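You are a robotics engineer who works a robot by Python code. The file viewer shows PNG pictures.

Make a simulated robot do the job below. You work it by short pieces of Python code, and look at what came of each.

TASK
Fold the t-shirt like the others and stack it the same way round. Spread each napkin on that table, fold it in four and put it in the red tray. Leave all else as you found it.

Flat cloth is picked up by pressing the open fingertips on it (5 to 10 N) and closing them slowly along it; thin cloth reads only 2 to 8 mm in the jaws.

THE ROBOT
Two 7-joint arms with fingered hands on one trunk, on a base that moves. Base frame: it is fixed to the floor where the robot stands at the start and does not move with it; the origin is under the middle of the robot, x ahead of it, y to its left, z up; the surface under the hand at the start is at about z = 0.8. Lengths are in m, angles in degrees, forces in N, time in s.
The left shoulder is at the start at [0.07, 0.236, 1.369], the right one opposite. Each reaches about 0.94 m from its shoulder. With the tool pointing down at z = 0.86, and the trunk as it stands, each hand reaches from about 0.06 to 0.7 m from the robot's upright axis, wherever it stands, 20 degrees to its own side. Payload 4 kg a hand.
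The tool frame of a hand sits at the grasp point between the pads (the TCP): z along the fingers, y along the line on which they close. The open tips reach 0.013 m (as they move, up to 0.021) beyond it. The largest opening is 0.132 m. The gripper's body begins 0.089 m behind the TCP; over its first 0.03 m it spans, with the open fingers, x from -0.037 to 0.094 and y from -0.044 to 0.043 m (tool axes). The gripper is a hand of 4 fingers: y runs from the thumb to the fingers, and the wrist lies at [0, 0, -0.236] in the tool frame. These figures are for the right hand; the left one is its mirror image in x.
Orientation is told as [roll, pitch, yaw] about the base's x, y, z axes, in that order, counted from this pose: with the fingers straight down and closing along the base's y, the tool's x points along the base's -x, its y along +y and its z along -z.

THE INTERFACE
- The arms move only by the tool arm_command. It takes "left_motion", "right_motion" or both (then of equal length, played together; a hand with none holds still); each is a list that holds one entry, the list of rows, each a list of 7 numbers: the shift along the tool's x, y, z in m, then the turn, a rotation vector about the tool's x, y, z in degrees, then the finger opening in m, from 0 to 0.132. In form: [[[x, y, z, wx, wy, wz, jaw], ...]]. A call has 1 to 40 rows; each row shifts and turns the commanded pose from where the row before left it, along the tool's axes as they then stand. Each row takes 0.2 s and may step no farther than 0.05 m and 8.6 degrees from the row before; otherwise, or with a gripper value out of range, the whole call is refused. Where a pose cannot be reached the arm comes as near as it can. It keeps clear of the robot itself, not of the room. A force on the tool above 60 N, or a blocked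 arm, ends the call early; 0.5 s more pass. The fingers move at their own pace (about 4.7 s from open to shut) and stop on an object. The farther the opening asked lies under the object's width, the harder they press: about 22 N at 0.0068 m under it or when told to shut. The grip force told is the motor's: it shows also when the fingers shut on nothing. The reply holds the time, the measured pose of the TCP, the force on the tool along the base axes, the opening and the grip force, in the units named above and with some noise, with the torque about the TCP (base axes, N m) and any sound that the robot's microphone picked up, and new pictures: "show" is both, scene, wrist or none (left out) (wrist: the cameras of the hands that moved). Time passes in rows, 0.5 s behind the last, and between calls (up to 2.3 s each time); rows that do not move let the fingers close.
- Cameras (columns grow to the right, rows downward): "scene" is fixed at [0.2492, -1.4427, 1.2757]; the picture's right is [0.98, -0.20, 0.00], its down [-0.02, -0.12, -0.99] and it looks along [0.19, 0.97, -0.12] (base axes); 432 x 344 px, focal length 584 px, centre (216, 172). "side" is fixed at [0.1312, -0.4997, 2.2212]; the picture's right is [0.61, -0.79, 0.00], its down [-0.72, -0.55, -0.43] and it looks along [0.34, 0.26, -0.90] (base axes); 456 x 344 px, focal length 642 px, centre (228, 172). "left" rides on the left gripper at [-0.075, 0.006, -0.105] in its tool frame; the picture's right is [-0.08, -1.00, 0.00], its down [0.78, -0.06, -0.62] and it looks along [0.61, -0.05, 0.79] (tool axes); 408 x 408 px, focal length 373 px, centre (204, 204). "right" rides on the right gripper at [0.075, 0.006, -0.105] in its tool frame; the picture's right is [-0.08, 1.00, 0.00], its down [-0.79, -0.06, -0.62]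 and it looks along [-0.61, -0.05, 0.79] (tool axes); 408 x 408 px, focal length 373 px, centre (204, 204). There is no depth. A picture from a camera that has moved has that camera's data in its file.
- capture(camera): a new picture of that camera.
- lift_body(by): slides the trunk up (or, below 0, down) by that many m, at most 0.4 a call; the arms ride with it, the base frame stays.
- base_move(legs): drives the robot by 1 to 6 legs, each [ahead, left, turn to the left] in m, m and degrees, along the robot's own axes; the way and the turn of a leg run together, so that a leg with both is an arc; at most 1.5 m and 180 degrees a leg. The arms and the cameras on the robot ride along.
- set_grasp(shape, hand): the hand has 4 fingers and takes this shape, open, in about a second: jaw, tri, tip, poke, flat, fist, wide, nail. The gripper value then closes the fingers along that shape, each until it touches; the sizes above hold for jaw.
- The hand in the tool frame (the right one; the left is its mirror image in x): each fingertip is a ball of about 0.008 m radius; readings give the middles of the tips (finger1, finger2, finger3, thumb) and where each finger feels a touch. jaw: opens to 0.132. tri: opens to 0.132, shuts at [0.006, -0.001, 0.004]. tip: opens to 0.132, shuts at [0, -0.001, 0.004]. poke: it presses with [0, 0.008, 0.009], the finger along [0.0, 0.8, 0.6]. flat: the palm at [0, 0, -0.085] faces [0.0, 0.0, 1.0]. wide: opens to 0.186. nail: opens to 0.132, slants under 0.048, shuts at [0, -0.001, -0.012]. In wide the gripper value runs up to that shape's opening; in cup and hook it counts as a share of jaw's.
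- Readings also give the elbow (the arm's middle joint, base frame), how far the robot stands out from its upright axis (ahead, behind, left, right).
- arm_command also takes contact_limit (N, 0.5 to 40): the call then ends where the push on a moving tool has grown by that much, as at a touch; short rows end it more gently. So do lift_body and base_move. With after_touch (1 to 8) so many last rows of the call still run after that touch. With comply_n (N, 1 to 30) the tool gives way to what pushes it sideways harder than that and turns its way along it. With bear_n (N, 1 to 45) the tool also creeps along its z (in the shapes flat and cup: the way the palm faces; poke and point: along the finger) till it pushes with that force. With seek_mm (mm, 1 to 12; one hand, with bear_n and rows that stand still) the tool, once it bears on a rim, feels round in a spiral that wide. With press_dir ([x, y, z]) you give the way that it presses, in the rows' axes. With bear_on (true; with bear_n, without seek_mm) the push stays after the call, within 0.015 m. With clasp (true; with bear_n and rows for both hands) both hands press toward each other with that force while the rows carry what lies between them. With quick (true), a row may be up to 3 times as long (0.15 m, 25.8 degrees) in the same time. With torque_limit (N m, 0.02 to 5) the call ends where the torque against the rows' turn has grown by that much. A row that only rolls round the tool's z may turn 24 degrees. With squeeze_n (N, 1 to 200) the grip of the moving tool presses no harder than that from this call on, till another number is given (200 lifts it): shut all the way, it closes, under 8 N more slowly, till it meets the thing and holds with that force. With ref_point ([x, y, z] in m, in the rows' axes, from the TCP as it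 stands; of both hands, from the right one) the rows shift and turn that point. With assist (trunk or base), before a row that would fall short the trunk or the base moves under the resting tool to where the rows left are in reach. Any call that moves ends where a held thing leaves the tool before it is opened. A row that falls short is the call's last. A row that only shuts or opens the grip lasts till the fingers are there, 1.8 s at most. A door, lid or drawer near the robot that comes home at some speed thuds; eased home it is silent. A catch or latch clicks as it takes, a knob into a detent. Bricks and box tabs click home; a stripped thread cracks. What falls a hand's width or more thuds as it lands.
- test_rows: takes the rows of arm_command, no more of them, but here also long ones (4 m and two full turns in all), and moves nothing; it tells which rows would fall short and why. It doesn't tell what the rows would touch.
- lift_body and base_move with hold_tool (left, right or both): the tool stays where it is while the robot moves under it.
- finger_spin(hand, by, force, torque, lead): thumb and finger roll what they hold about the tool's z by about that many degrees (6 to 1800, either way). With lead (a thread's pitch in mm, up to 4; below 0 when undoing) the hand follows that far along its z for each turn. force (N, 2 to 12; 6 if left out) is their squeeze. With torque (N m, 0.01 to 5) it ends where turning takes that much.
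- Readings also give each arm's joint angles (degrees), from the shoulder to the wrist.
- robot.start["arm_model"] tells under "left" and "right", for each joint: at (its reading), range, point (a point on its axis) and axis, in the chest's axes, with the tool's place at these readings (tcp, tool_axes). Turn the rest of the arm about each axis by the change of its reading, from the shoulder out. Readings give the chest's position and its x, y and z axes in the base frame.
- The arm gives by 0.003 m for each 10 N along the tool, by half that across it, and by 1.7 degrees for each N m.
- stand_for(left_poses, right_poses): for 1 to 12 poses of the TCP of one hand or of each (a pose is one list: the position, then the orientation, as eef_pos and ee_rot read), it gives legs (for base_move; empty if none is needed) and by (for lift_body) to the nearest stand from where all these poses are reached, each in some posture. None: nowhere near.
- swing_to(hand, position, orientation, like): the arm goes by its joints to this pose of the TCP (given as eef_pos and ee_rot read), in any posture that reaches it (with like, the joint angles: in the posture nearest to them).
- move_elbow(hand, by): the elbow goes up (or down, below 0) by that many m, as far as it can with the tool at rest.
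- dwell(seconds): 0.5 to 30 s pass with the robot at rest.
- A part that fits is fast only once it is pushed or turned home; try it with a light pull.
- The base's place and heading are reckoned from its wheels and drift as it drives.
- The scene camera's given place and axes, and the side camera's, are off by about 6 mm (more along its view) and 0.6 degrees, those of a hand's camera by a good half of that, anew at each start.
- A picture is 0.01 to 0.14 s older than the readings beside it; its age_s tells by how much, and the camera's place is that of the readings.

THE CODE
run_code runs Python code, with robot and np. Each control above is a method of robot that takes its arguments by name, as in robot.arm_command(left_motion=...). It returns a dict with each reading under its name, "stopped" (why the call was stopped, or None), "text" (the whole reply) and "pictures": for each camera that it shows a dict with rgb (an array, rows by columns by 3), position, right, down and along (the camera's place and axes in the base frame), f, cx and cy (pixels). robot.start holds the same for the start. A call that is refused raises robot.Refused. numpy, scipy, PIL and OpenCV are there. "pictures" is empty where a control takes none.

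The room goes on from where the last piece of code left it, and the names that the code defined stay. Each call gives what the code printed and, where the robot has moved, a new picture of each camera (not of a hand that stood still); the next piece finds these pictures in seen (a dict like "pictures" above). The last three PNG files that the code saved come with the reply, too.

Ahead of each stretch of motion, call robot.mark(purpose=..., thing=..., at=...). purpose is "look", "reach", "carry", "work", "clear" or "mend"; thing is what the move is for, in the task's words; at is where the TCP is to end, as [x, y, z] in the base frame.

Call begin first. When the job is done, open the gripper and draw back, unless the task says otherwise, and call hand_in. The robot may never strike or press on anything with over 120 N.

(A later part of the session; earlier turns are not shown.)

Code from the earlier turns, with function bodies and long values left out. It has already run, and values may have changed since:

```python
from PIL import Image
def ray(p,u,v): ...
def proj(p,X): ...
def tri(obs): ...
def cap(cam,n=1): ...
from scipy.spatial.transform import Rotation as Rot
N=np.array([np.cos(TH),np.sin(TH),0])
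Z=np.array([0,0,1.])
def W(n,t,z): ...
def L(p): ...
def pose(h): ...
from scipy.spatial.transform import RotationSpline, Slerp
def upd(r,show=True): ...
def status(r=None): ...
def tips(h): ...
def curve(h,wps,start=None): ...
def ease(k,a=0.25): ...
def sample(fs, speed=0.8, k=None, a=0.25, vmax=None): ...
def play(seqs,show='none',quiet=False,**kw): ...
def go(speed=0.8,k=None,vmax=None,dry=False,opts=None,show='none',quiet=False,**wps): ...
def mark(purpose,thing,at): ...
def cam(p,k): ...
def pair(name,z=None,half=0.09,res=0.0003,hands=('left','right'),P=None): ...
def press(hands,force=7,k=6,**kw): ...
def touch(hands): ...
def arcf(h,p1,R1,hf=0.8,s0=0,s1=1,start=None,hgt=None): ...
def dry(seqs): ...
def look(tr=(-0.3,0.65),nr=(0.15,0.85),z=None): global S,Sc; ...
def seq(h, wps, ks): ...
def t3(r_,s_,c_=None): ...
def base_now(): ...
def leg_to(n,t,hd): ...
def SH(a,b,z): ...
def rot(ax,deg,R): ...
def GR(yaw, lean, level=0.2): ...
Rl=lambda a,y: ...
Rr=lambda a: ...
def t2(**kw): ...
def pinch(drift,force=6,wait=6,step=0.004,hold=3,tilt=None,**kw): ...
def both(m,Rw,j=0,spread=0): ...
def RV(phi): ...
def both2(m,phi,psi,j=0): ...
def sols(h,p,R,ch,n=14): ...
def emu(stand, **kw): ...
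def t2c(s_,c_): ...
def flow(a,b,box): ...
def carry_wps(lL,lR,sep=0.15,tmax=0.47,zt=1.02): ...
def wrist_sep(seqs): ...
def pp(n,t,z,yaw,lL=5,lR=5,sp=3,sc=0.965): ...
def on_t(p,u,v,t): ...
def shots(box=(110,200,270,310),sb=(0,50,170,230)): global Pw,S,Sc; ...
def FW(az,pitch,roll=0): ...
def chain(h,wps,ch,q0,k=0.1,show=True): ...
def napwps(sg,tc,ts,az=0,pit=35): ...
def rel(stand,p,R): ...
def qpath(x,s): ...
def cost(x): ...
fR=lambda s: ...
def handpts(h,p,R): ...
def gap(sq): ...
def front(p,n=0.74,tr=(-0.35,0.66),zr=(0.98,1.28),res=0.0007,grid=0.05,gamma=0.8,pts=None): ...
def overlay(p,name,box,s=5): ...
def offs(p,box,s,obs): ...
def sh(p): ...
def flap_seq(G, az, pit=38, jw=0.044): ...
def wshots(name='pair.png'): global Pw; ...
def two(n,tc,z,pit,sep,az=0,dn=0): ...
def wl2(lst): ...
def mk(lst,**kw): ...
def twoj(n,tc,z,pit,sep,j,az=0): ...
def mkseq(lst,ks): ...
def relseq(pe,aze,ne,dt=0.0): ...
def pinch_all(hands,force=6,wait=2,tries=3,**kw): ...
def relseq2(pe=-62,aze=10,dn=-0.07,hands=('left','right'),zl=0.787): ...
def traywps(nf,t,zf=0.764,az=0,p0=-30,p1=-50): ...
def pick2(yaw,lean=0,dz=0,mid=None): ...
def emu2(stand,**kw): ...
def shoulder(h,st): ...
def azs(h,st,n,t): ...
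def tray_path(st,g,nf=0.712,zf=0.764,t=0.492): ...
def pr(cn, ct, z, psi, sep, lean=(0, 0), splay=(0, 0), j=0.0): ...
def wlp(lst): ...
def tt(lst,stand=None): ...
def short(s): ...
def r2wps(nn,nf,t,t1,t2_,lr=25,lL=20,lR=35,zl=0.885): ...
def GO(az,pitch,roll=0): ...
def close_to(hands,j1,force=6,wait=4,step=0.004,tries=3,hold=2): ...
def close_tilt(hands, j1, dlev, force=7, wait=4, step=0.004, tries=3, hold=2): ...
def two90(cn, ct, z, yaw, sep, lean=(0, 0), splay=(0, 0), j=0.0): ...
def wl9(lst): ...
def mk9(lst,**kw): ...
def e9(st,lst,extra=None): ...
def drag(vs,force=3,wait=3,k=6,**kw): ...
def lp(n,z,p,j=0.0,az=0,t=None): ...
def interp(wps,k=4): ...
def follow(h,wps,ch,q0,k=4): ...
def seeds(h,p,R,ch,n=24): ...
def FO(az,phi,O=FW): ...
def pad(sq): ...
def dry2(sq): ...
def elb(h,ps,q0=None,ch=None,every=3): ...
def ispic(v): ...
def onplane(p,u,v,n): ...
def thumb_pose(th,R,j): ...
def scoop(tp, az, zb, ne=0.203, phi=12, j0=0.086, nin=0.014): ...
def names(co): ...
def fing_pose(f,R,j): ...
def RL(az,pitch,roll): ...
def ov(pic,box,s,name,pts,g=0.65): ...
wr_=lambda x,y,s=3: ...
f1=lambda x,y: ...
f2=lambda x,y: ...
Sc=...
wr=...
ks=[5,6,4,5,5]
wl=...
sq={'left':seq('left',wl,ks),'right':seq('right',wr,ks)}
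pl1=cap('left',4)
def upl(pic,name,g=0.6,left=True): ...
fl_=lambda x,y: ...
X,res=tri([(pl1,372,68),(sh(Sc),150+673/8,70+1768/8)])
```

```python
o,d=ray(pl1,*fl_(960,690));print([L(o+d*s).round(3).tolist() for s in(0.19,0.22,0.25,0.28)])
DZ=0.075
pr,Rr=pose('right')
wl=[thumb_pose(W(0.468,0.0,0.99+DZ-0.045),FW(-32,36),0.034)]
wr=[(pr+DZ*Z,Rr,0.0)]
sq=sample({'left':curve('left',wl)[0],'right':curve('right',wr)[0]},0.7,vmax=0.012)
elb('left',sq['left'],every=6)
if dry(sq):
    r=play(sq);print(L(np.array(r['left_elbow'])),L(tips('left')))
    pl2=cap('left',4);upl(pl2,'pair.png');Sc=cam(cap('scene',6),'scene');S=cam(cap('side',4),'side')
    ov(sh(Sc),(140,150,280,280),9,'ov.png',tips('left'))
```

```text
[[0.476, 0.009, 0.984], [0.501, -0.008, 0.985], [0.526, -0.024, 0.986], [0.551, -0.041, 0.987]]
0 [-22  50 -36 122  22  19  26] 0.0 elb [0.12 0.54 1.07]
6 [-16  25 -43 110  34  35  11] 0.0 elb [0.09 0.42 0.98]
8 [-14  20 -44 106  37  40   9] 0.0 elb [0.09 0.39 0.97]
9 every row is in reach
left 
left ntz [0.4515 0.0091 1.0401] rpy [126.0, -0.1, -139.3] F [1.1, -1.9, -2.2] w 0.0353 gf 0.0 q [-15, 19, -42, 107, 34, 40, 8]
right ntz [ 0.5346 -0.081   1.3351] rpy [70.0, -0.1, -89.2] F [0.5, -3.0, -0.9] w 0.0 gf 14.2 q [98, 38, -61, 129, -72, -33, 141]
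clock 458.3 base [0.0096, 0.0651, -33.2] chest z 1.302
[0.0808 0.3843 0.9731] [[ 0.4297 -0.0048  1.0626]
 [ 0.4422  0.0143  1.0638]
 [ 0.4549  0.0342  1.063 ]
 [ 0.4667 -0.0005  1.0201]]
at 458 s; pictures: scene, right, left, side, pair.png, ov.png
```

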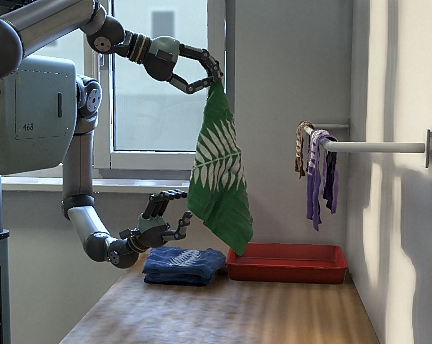

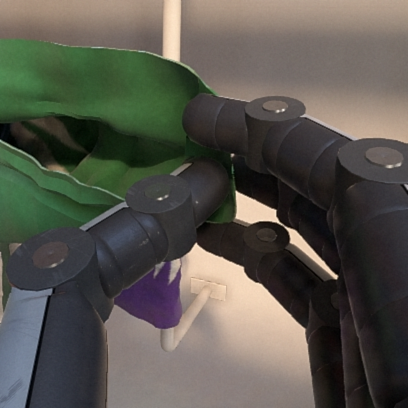

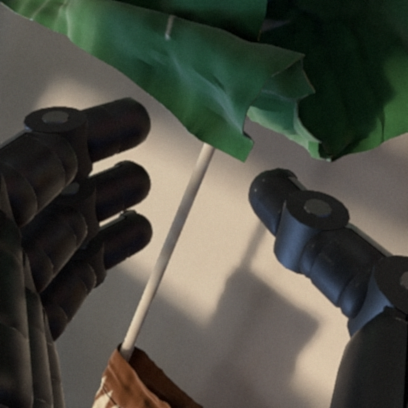

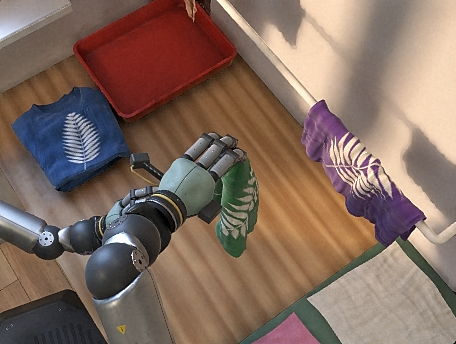

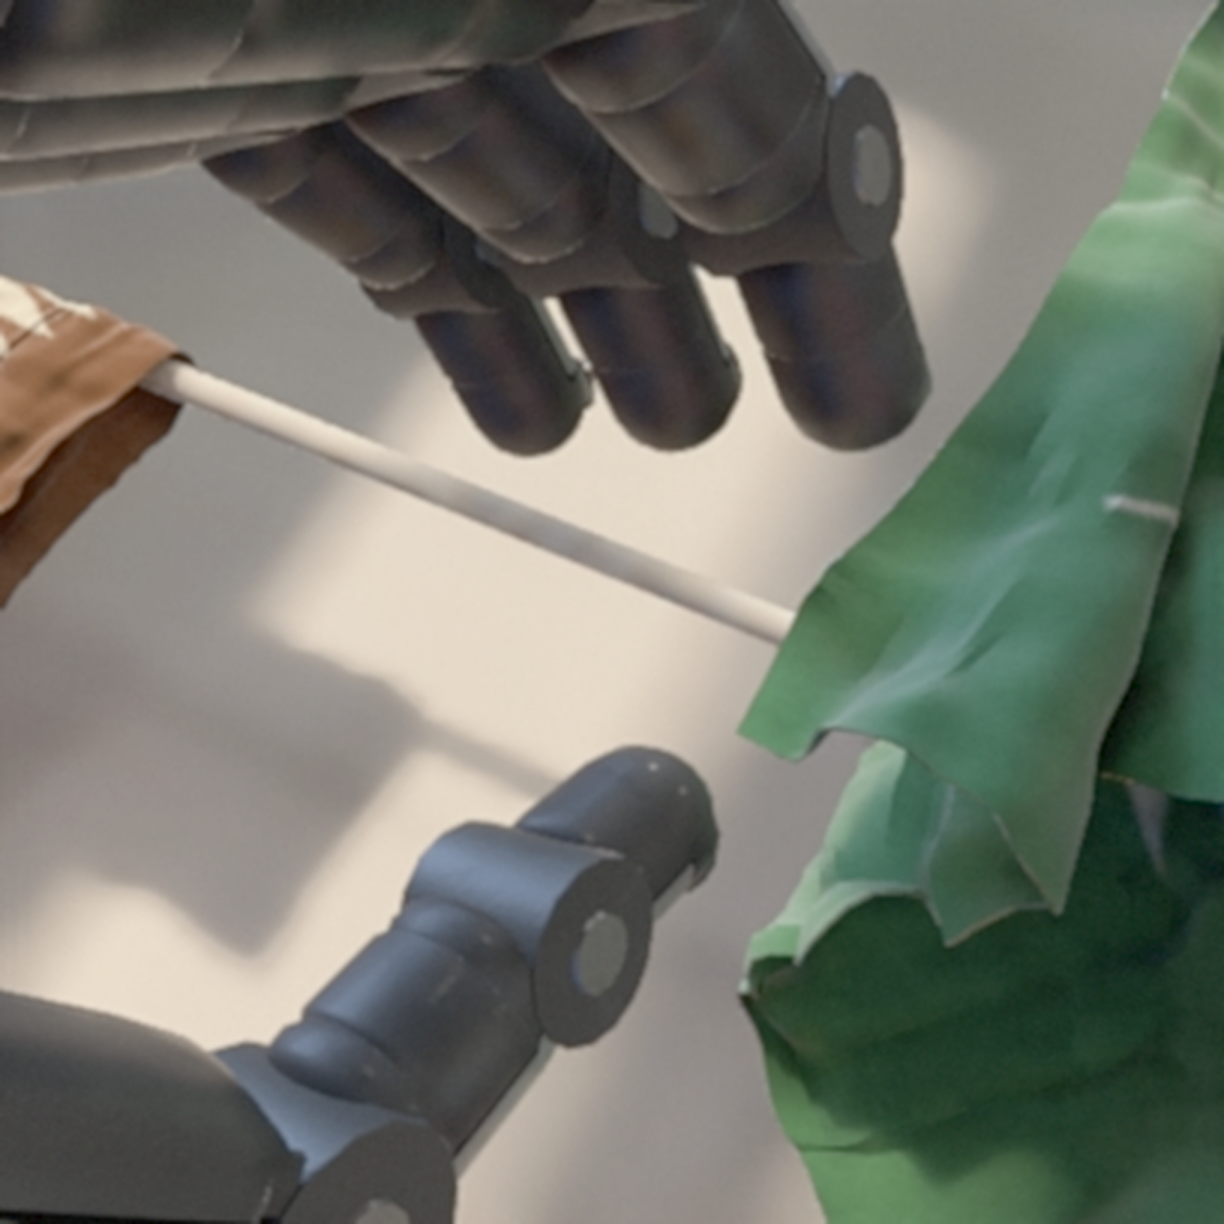

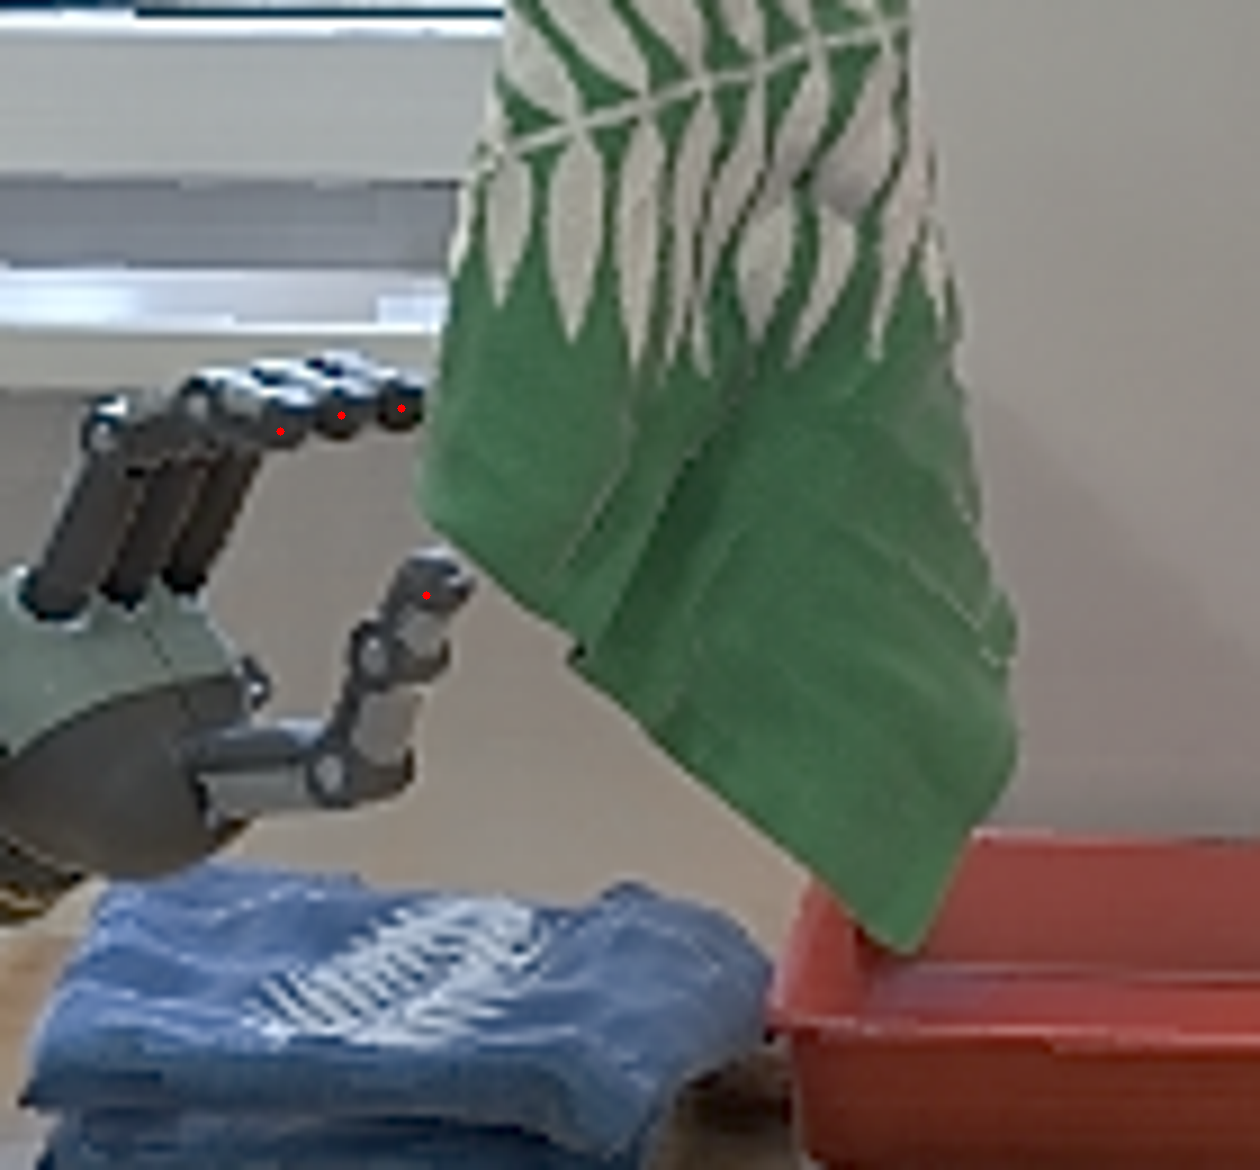

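```python
q1=dict(pl1);q1['position']=(np.array(pl1['position'])+DZ*Z).tolist()
PT={}
for nm,a_,b_ in(('stem',(1135,386),(1106,503)),('bend',(1120,762),(1060,910)),('zig',(1025,785),(950,945)),('zig2',(885,795),(797,965)),('outer',(795,778),(742,990)),('corner',(872,668),(740,735)),('kink',(935,688),(797,760)),('edgekink',(877,580),(830,568))):
    X,res=tri([(q1,*fl_(*a_)),(pl2,*fl_(*b_))]);PT[nm]=X;print(nm,L(X).round(4),res)
print('cam',L(np.array(pl2['position'])).round(3))
```

```text
stem [ 0.5156 -0.0498  1.13  ] [array([0.4, 0.6]), array([-0.5, -0.7])]
bend [ 0.5189 -0.0612  1.0509] [array([-0.5, -0.5]), array([0.5, 0.8])]
zig [ 0.5343 -0.0497  1.0426] [array([-0.5, -0.5]), array([0.6, 0.8])]
zig2 [ 0.5591 -0.0294  1.0343] [array([-0.1, -0.1]), array([0.2, 0.2])]
outer [ 0.5972 -0.0239  1.0329] [array([-0.,  0.]), array([0.1, 0.1])]
corner [ 0.5278 -0.0034  1.0617] [array([0.9, 0.9]), array([-0.9, -1.1])]
kink [ 0.5211 -0.0144  1.0592] [array([1.2, 1.3]), array([-1.2, -1.6])]
edgekink [ 0.5144 -0.0016  1.085 ] [array([ -8.2, -11.2]), array([ 7.9, 13. ])]
cam [ 0.337 -0.007  0.984]
at 458 s; pictures: none, as the robot has not moved
```

```python
def RZY(z,y):
    z=W(*z);z/=np.linalg.norm(z);y=W(*y);y=y-z*(y@z);y/=np.linalg.norm(y);return np.stack([np.cross(y,z),y,z],1)
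Rp=RZY((0.2,-0.76,0.60),(1,0,0));Pp=W(0.517,-0.028,1.085)
wl=[(Pp-0.075*Rp[:,2],Rp,0.03),(Pp-0.035*Rp[:,2]+0.003*N,Rp,0.03)]
sq=sample({'left':curve('left',wl)[0]},0.9)
elb('left',sq['left'],every=4);print(short(t2(left=wl+[(Pp,Rp,0.03)])))
if dry(sq):
    r=play(sq);print(L(np.array(r['left_elbow'])),L(tips('left')))
    pl3=cap('left',4);upl(pl3,'pair.png');Sc=cam(cap('scene',6),'scene');S=cam(cap('side',4),'side')
    ov(sh(Sc),(140,150,280,280),9,'ov.png',tips('left'))
    print(proj(pl3,np.array([PT['corner'],PT['bend'],PT['stem']])))
```

```text
0 [-15  19 -42 107  34  40   9] 0.0 elb [0.08 0.39 0.97]
4 [-15  25 -39 111  27  34  30] 0.0 elb [0.09 0.42 0.98]
8 [-14  31 -34 112  17  33  61] 0.0 elb [0.12 0.45 1.  ]
12 [-10  34 -29 107   7  39  92] 0.0 elb [0.14 0.46 1.  ]
16 [ -5  32 -25  99  -6  51 117] 0.0 elb [0.17 0.44 1.  ]
20 [  1  26 -23  94 -16  53 127] 0.0 elb [0.19 0.41 0.99]
21 [  1  26 -22  95 -17  52 127] 0.0 elb [0.19 0.4  0.98]
every row is in reach
22 every row is in reach
left 
left ntz [ 0.5122 -0.      1.0643] rpy [-168.5, -51.7, 72.7] F [2.5, -1.2, -2.6] w 0.0323 gf 0.0 q [1, 27, -24, 95, -14, 53, 128]
right ntz [ 0.535  -0.08    1.3352] rpy [70.0, -0.1, -89.2] F [0.5, -3.0, -0.9] w 0.0 gf 13.8 q [98, 38, -61, 129, -72, -33, 141]
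clock 463.2 base [0.0096, 0.0651, -33.2] chest z 1.3032
[0.1918 0.408  0.9891] [[ 0.5366  0.0137  1.0815]
 [ 0.5361  0.0008  1.0646]
 [ 0.5357 -0.0153  1.0462]
 [ 0.4886 -0.0056  1.0691]]
[[161.116  185.7186]
 [199.1803 217.8354]
 [233.9331  56.4846]]
at 464 s; pictures: scene, left, side, pair.png, ov.png
```

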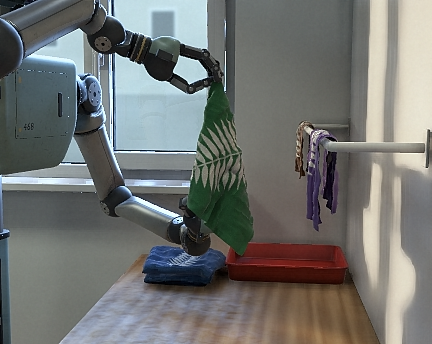

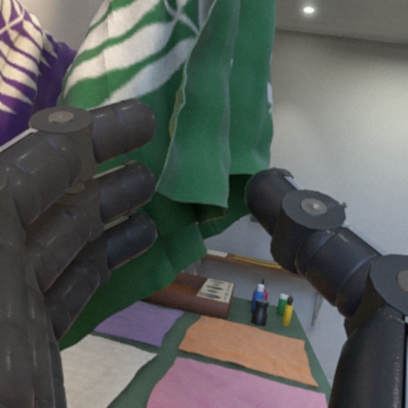

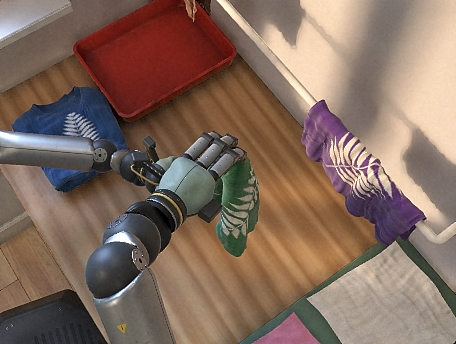

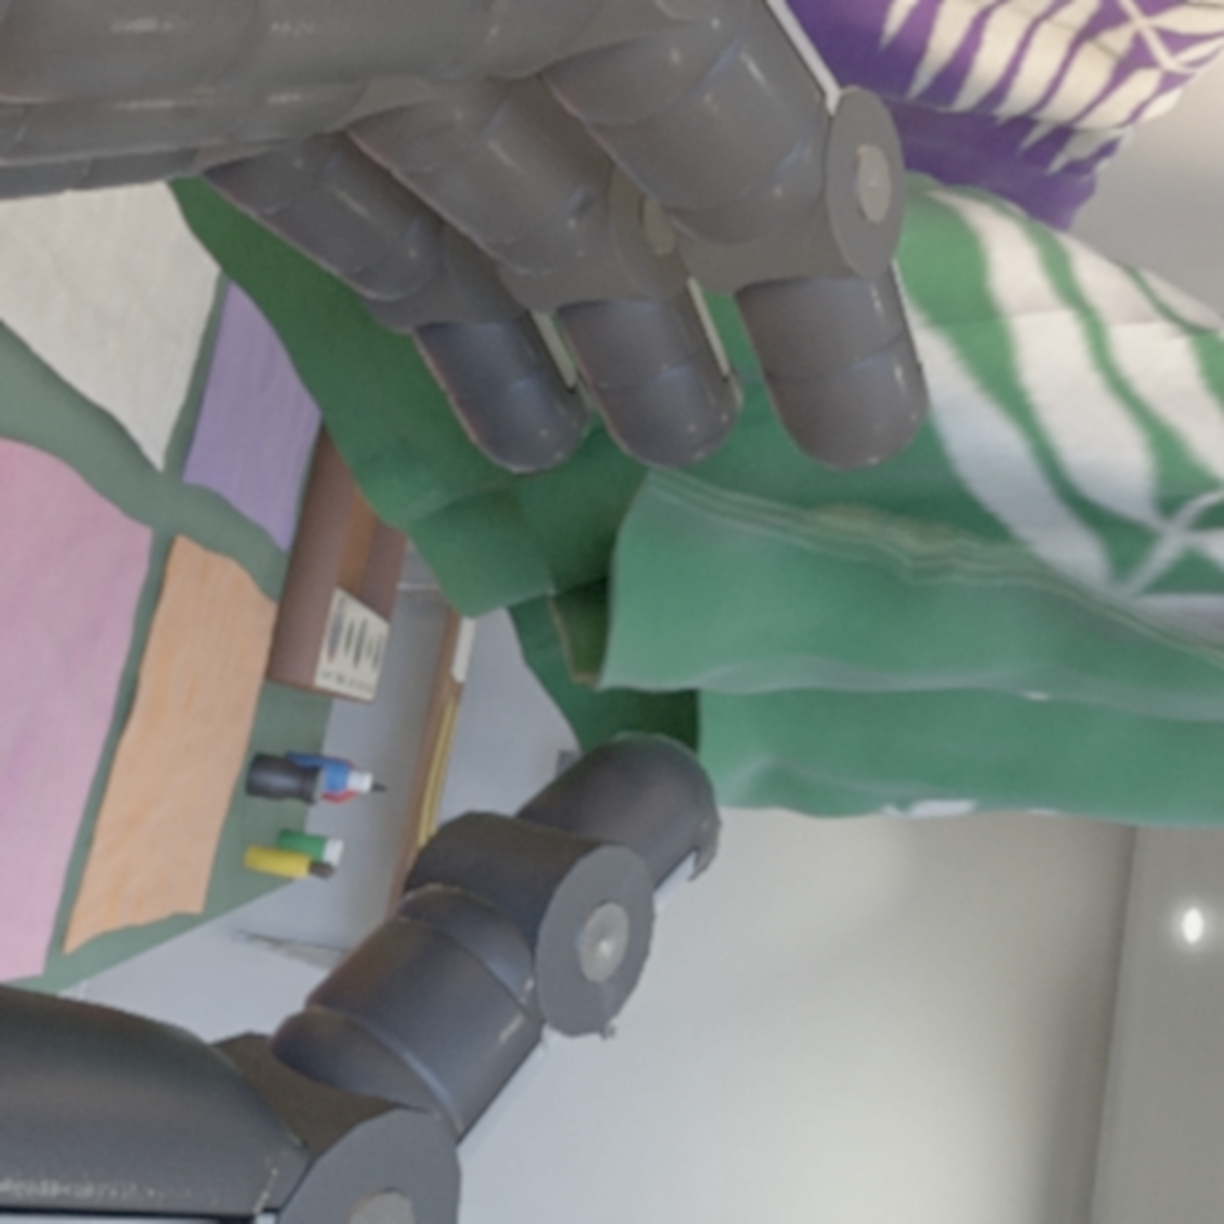

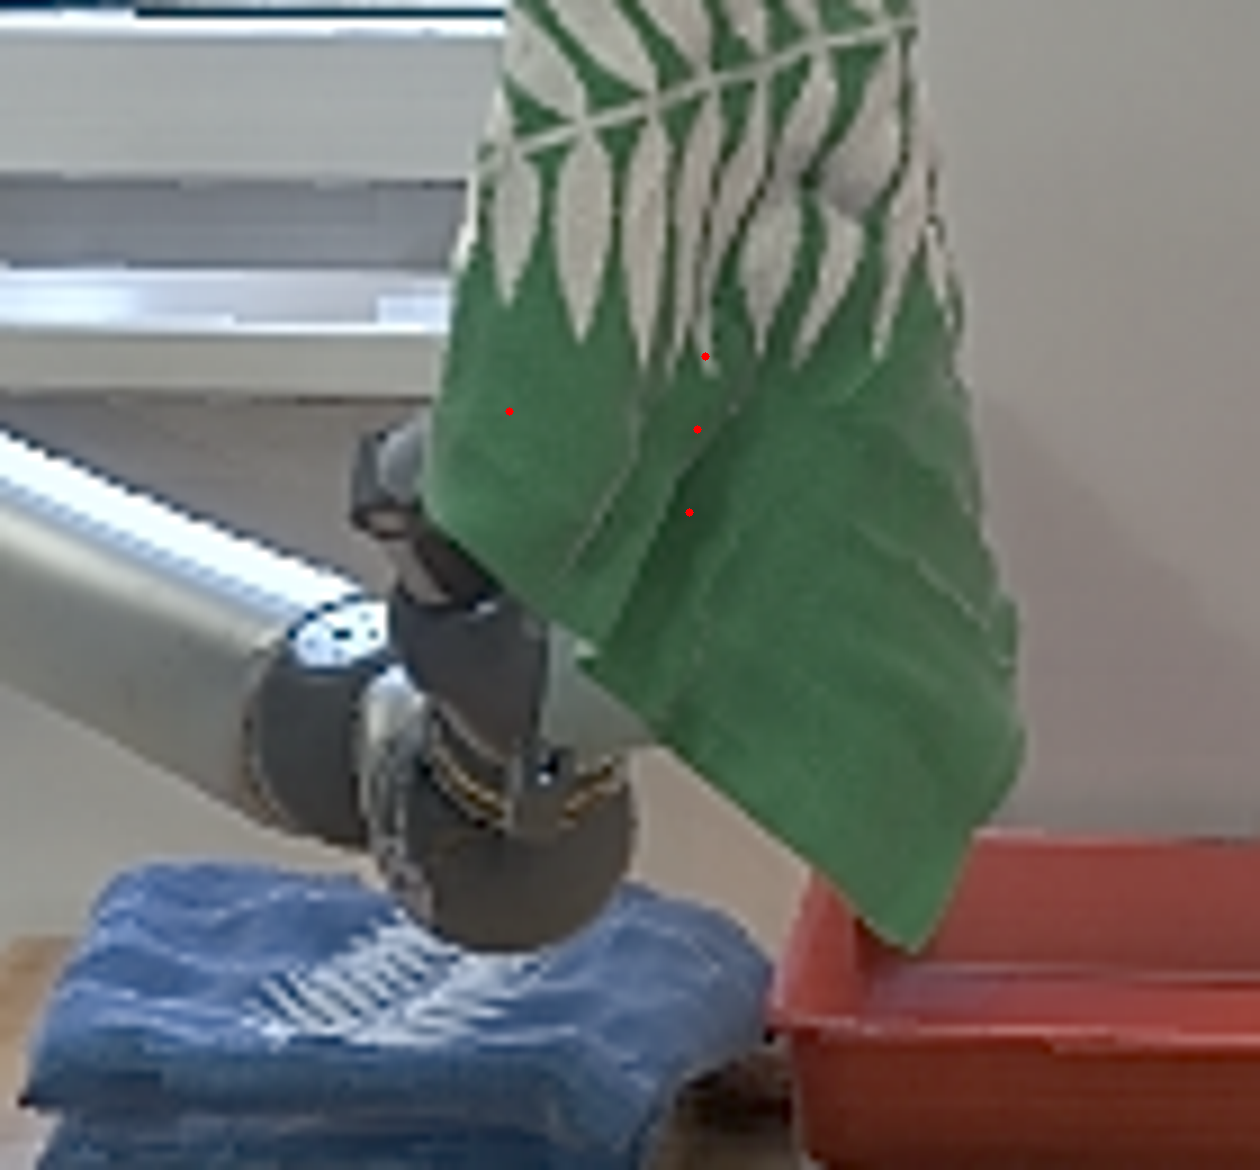

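```python
P1=Pp+0.004*N
wl=[(Pp-0.028*Rp[:,2]+0.006*N,Rp,0.03),(P1,Rp,0.026),(P1+0.002*N,Rp,0.0),(P1+0.002*N,Rp,0.0)]
sq={'left':seq('left',wl,[1,4,5,2])}
if dry(sq):
    r=play(sq,squeeze_n=14);touch(['left'])
    pl4=cap('left',3);upl(pl4,'pair.png')
```

```text
12 every row is in reach
left 
left ntz [ 0.5236 -0.0282  1.0845] rpy [-168.5, -51.8, 72.9] F [2.4, -1.5, -2.4] w 0.003 gf 14.2 q [4, 24, -25, 96, -15, 49, 128]
right ntz [ 0.5351 -0.0803  1.3351] rpy [70.0, -0.1, -89.2] F [0.4, -2.9, -1.3] w 0.0 gf 13.7 q [98, 38, -61, 129, -72, -33, 141]
clock 468.2 base [0.0096, 0.0651, -33.2] chest z 1.3032
left [] M tool [ 0.512 -0.394 -0.01 ] F tool [ 2.3  2.9 -0.3]
[[ 0.5365 -0.03    1.086 ]
 [ 0.5204 -0.0289  1.0853]] [[-0.0001, 0.0122, 0.0049], [-0.0002, -0.0033, 0.0004]]
at 468 s; pictures: scene, left, side, pair.png
```

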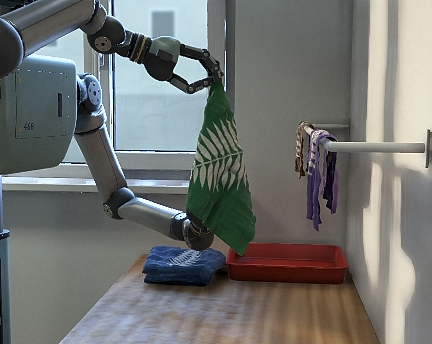

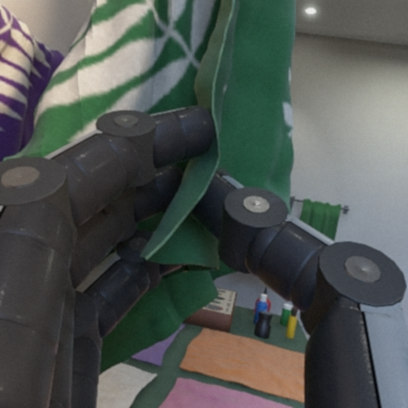

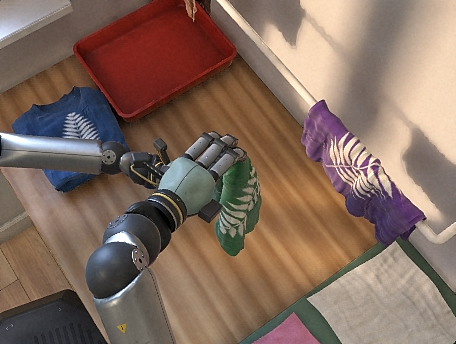

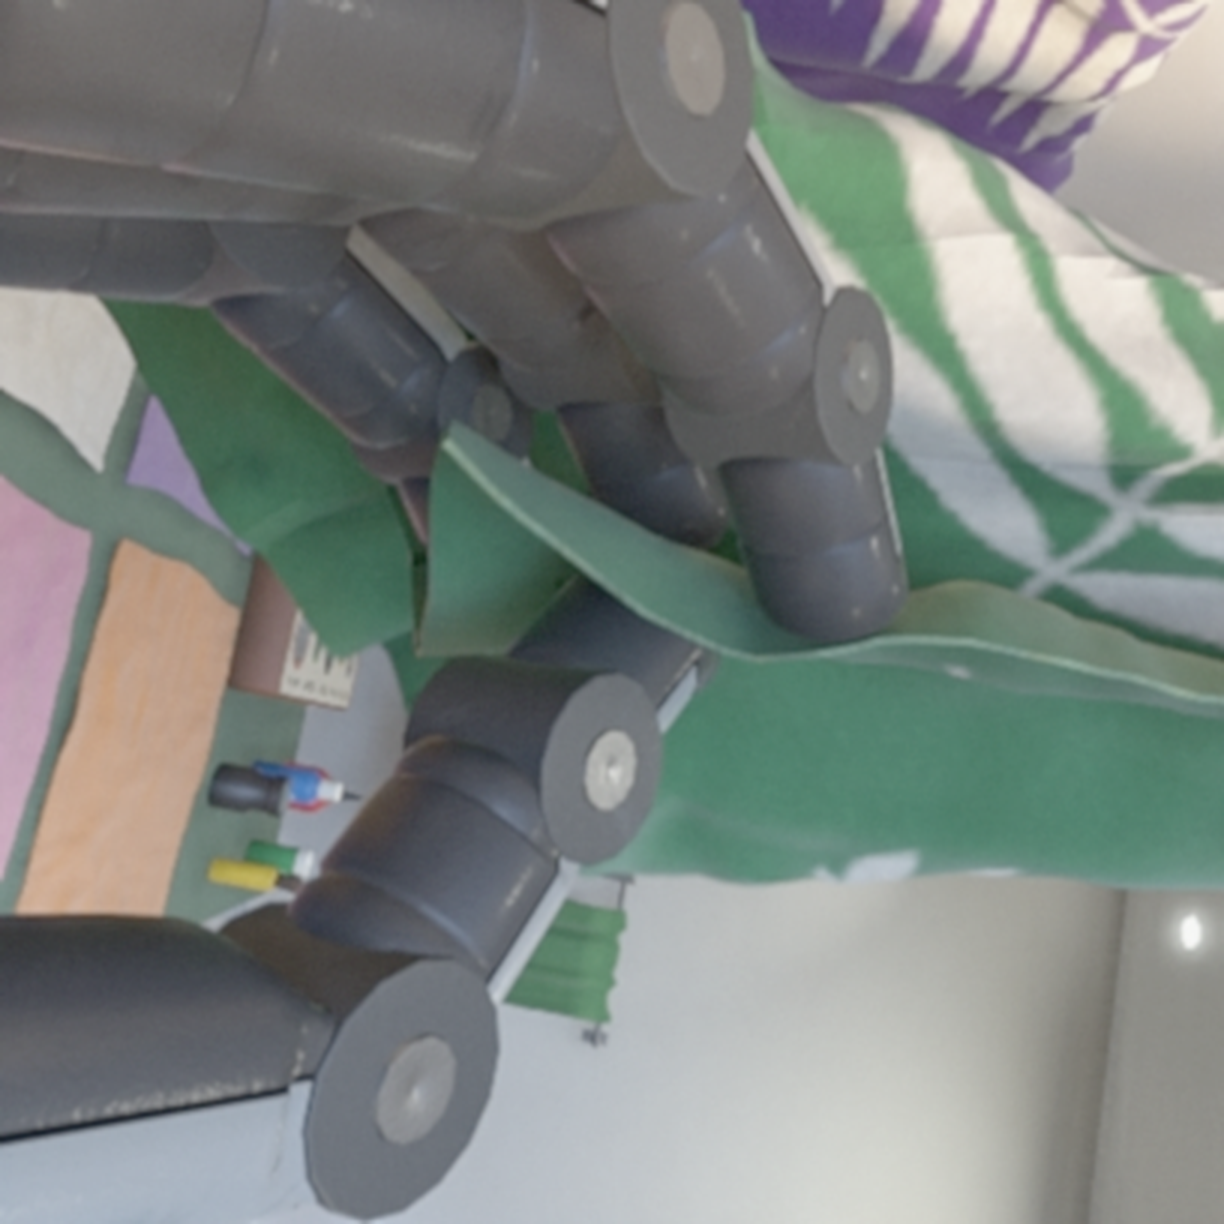

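```python
stC=(-0.195,-0.02,0)
def at_stand(st,p,R): return rel(st,p,R)   # pose planned for stand st, expressed for the present stand
def pairF(n,t,z,phi,sep,az=(-42,48),j=0.0):
    return {'left':(W(n,t+sep/2,z),FO(az[0],phi),j),'right':(W(n,t-sep/2,z),FO(az[1],phi),j)}
g_=pairF(0.43,-0.015,1.10,40,0.245)
gl=(*at_stand(stC,*g_['left'][:2]),0.0);gr=(*at_stand(stC,*g_['right'][:2]),0.0)
print(L(gl[0]),L(gr[0]))
pl,Rl=pose('left');pr,Rr=pose('right')
def blend(a,b,s): return Slerp([0,1],Rot.from_matrix([a,b]))(s).as_matrix()
c0=(pl+pr)/2;c1=(gl[0]+gr[0])/2;d0=pl-pr;d1=gl[0]-gr[0]
wl=[];wr=[]
for s in(0.25,0.5,0.75,1):
    d=d0/np.linalg.norm(d0)*(1-s)+d1/np.linalg.norm(d1)*s;d=d/np.linalg.norm(d)*(0.243 if s<1 else 0.245);c=c0+(c1-c0)*s
    wl.append((c+d/2,blend(Rl,gl[1],s),0.0));wr.append((c-d/2,blend(Rr,gr[1],s),0.0))
sq=sample({'left':curve('left',wl)[0],'right':curve('right',wr)[0]},0.85)
print([round(float(np.linalg.norm(a[0]-b[0])),3) for a,b in zip(sq['left'],sq['right'])])
elb('left',sq['left'],every=4);dry(sq);print(gap(sq))
```

```text
[0.6259 0.0153 1.1   ] [ 0.5583 -0.2202  1.1   ]
[0.255, 0.252, 0.248, 0.243, 0.24, 0.24, 0.242, 0.243, 0.242, 0.241, 0.242, 0.244, 0.245, 0.245, 0.245, 0.245]
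0 [  5  25 -25  95 -16  48 127] 0.0 elb [0.21 0.39 0.99]
4 [ 11  37 -25  99 -23  38 117] 0.0 elb [0.25 0.45 1.03]
8 [ 20  49 -27 105 -31  22 109] 0.0 elb [0.29 0.49 1.09]
12 [ 36  54 -33 111 -44   0 104] 0.0 elb [0.34 0.5  1.14]
15 [ 44  52 -37 112 -50 -10 103] 0.0 elb [0.36 0.48 1.16]
16 every row is in reach
left 
0.18
at 468 s; pictures: scene, side
```

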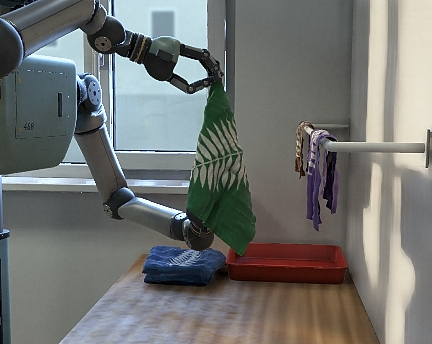

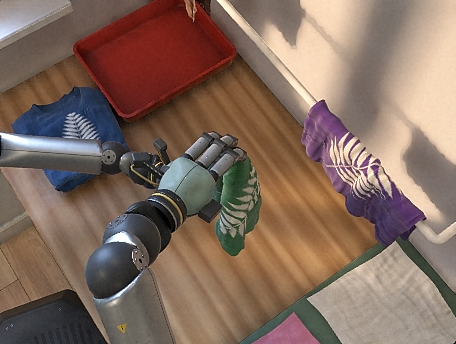

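```python
mark('mend','green napkin',gl[0])
r=play(sq);print(L(np.array(r['left_elbow'])))
if not r['stopped']:
    r=robot.base_move(legs=[leg_to(*stC)]);upd(r);print(base_now(),L(np.array(r['left_elbow'])))
shots(box=(100,110,280,320),sb=(60,130,300,344))
```

```text
left ntz [0.6259 0.0152 1.0998] rpy [57.9, -25.7, -157.9] F [2.1, -0.1, -2.0] w 0.0 gf 13.7 q [45, 54, -40, 113, -47, -9, 104]
right ntz [ 0.5574 -0.2196  1.0998] rpy [60.7, 28.5, -82.7] F [1.1, -2.5, -1.1] w 0.0 gf 14.1 q [59, 63, -62, 112, -32, 2, 106]
clock 472.3 base [0.0096, 0.0651, -33.2] chest z 1.3019
[0.3588 0.4912 1.166 ]
left ntz [0.4298 0.1073 1.0998] rpy [57.9, -25.7, -141.5] F [2.0, 0.1, -1.8] w 0.0 gf 13.9 q [45, 54, -40, 113, -47, -9, 104]
right ntz [ 0.4302 -0.1376  1.1003] rpy [60.7, 28.4, -66.4] F [1.5, -2.1, -0.9] w 0.0 gf 14.0 q [59, 63, -62, 112, -32, 2, 106]
clock 474.5 base [-0.1932, 0.0379, -16.4] chest z 1.3019
(np.float64(-0.19576711465870617), np.float64(-0.02092574534407299), np.float64(0.8000000000000007)) [0.04   0.4888 1.1659]
at 476 s; pictures: scene, right, left, side, scene_c.png, side.png, pair.png
```

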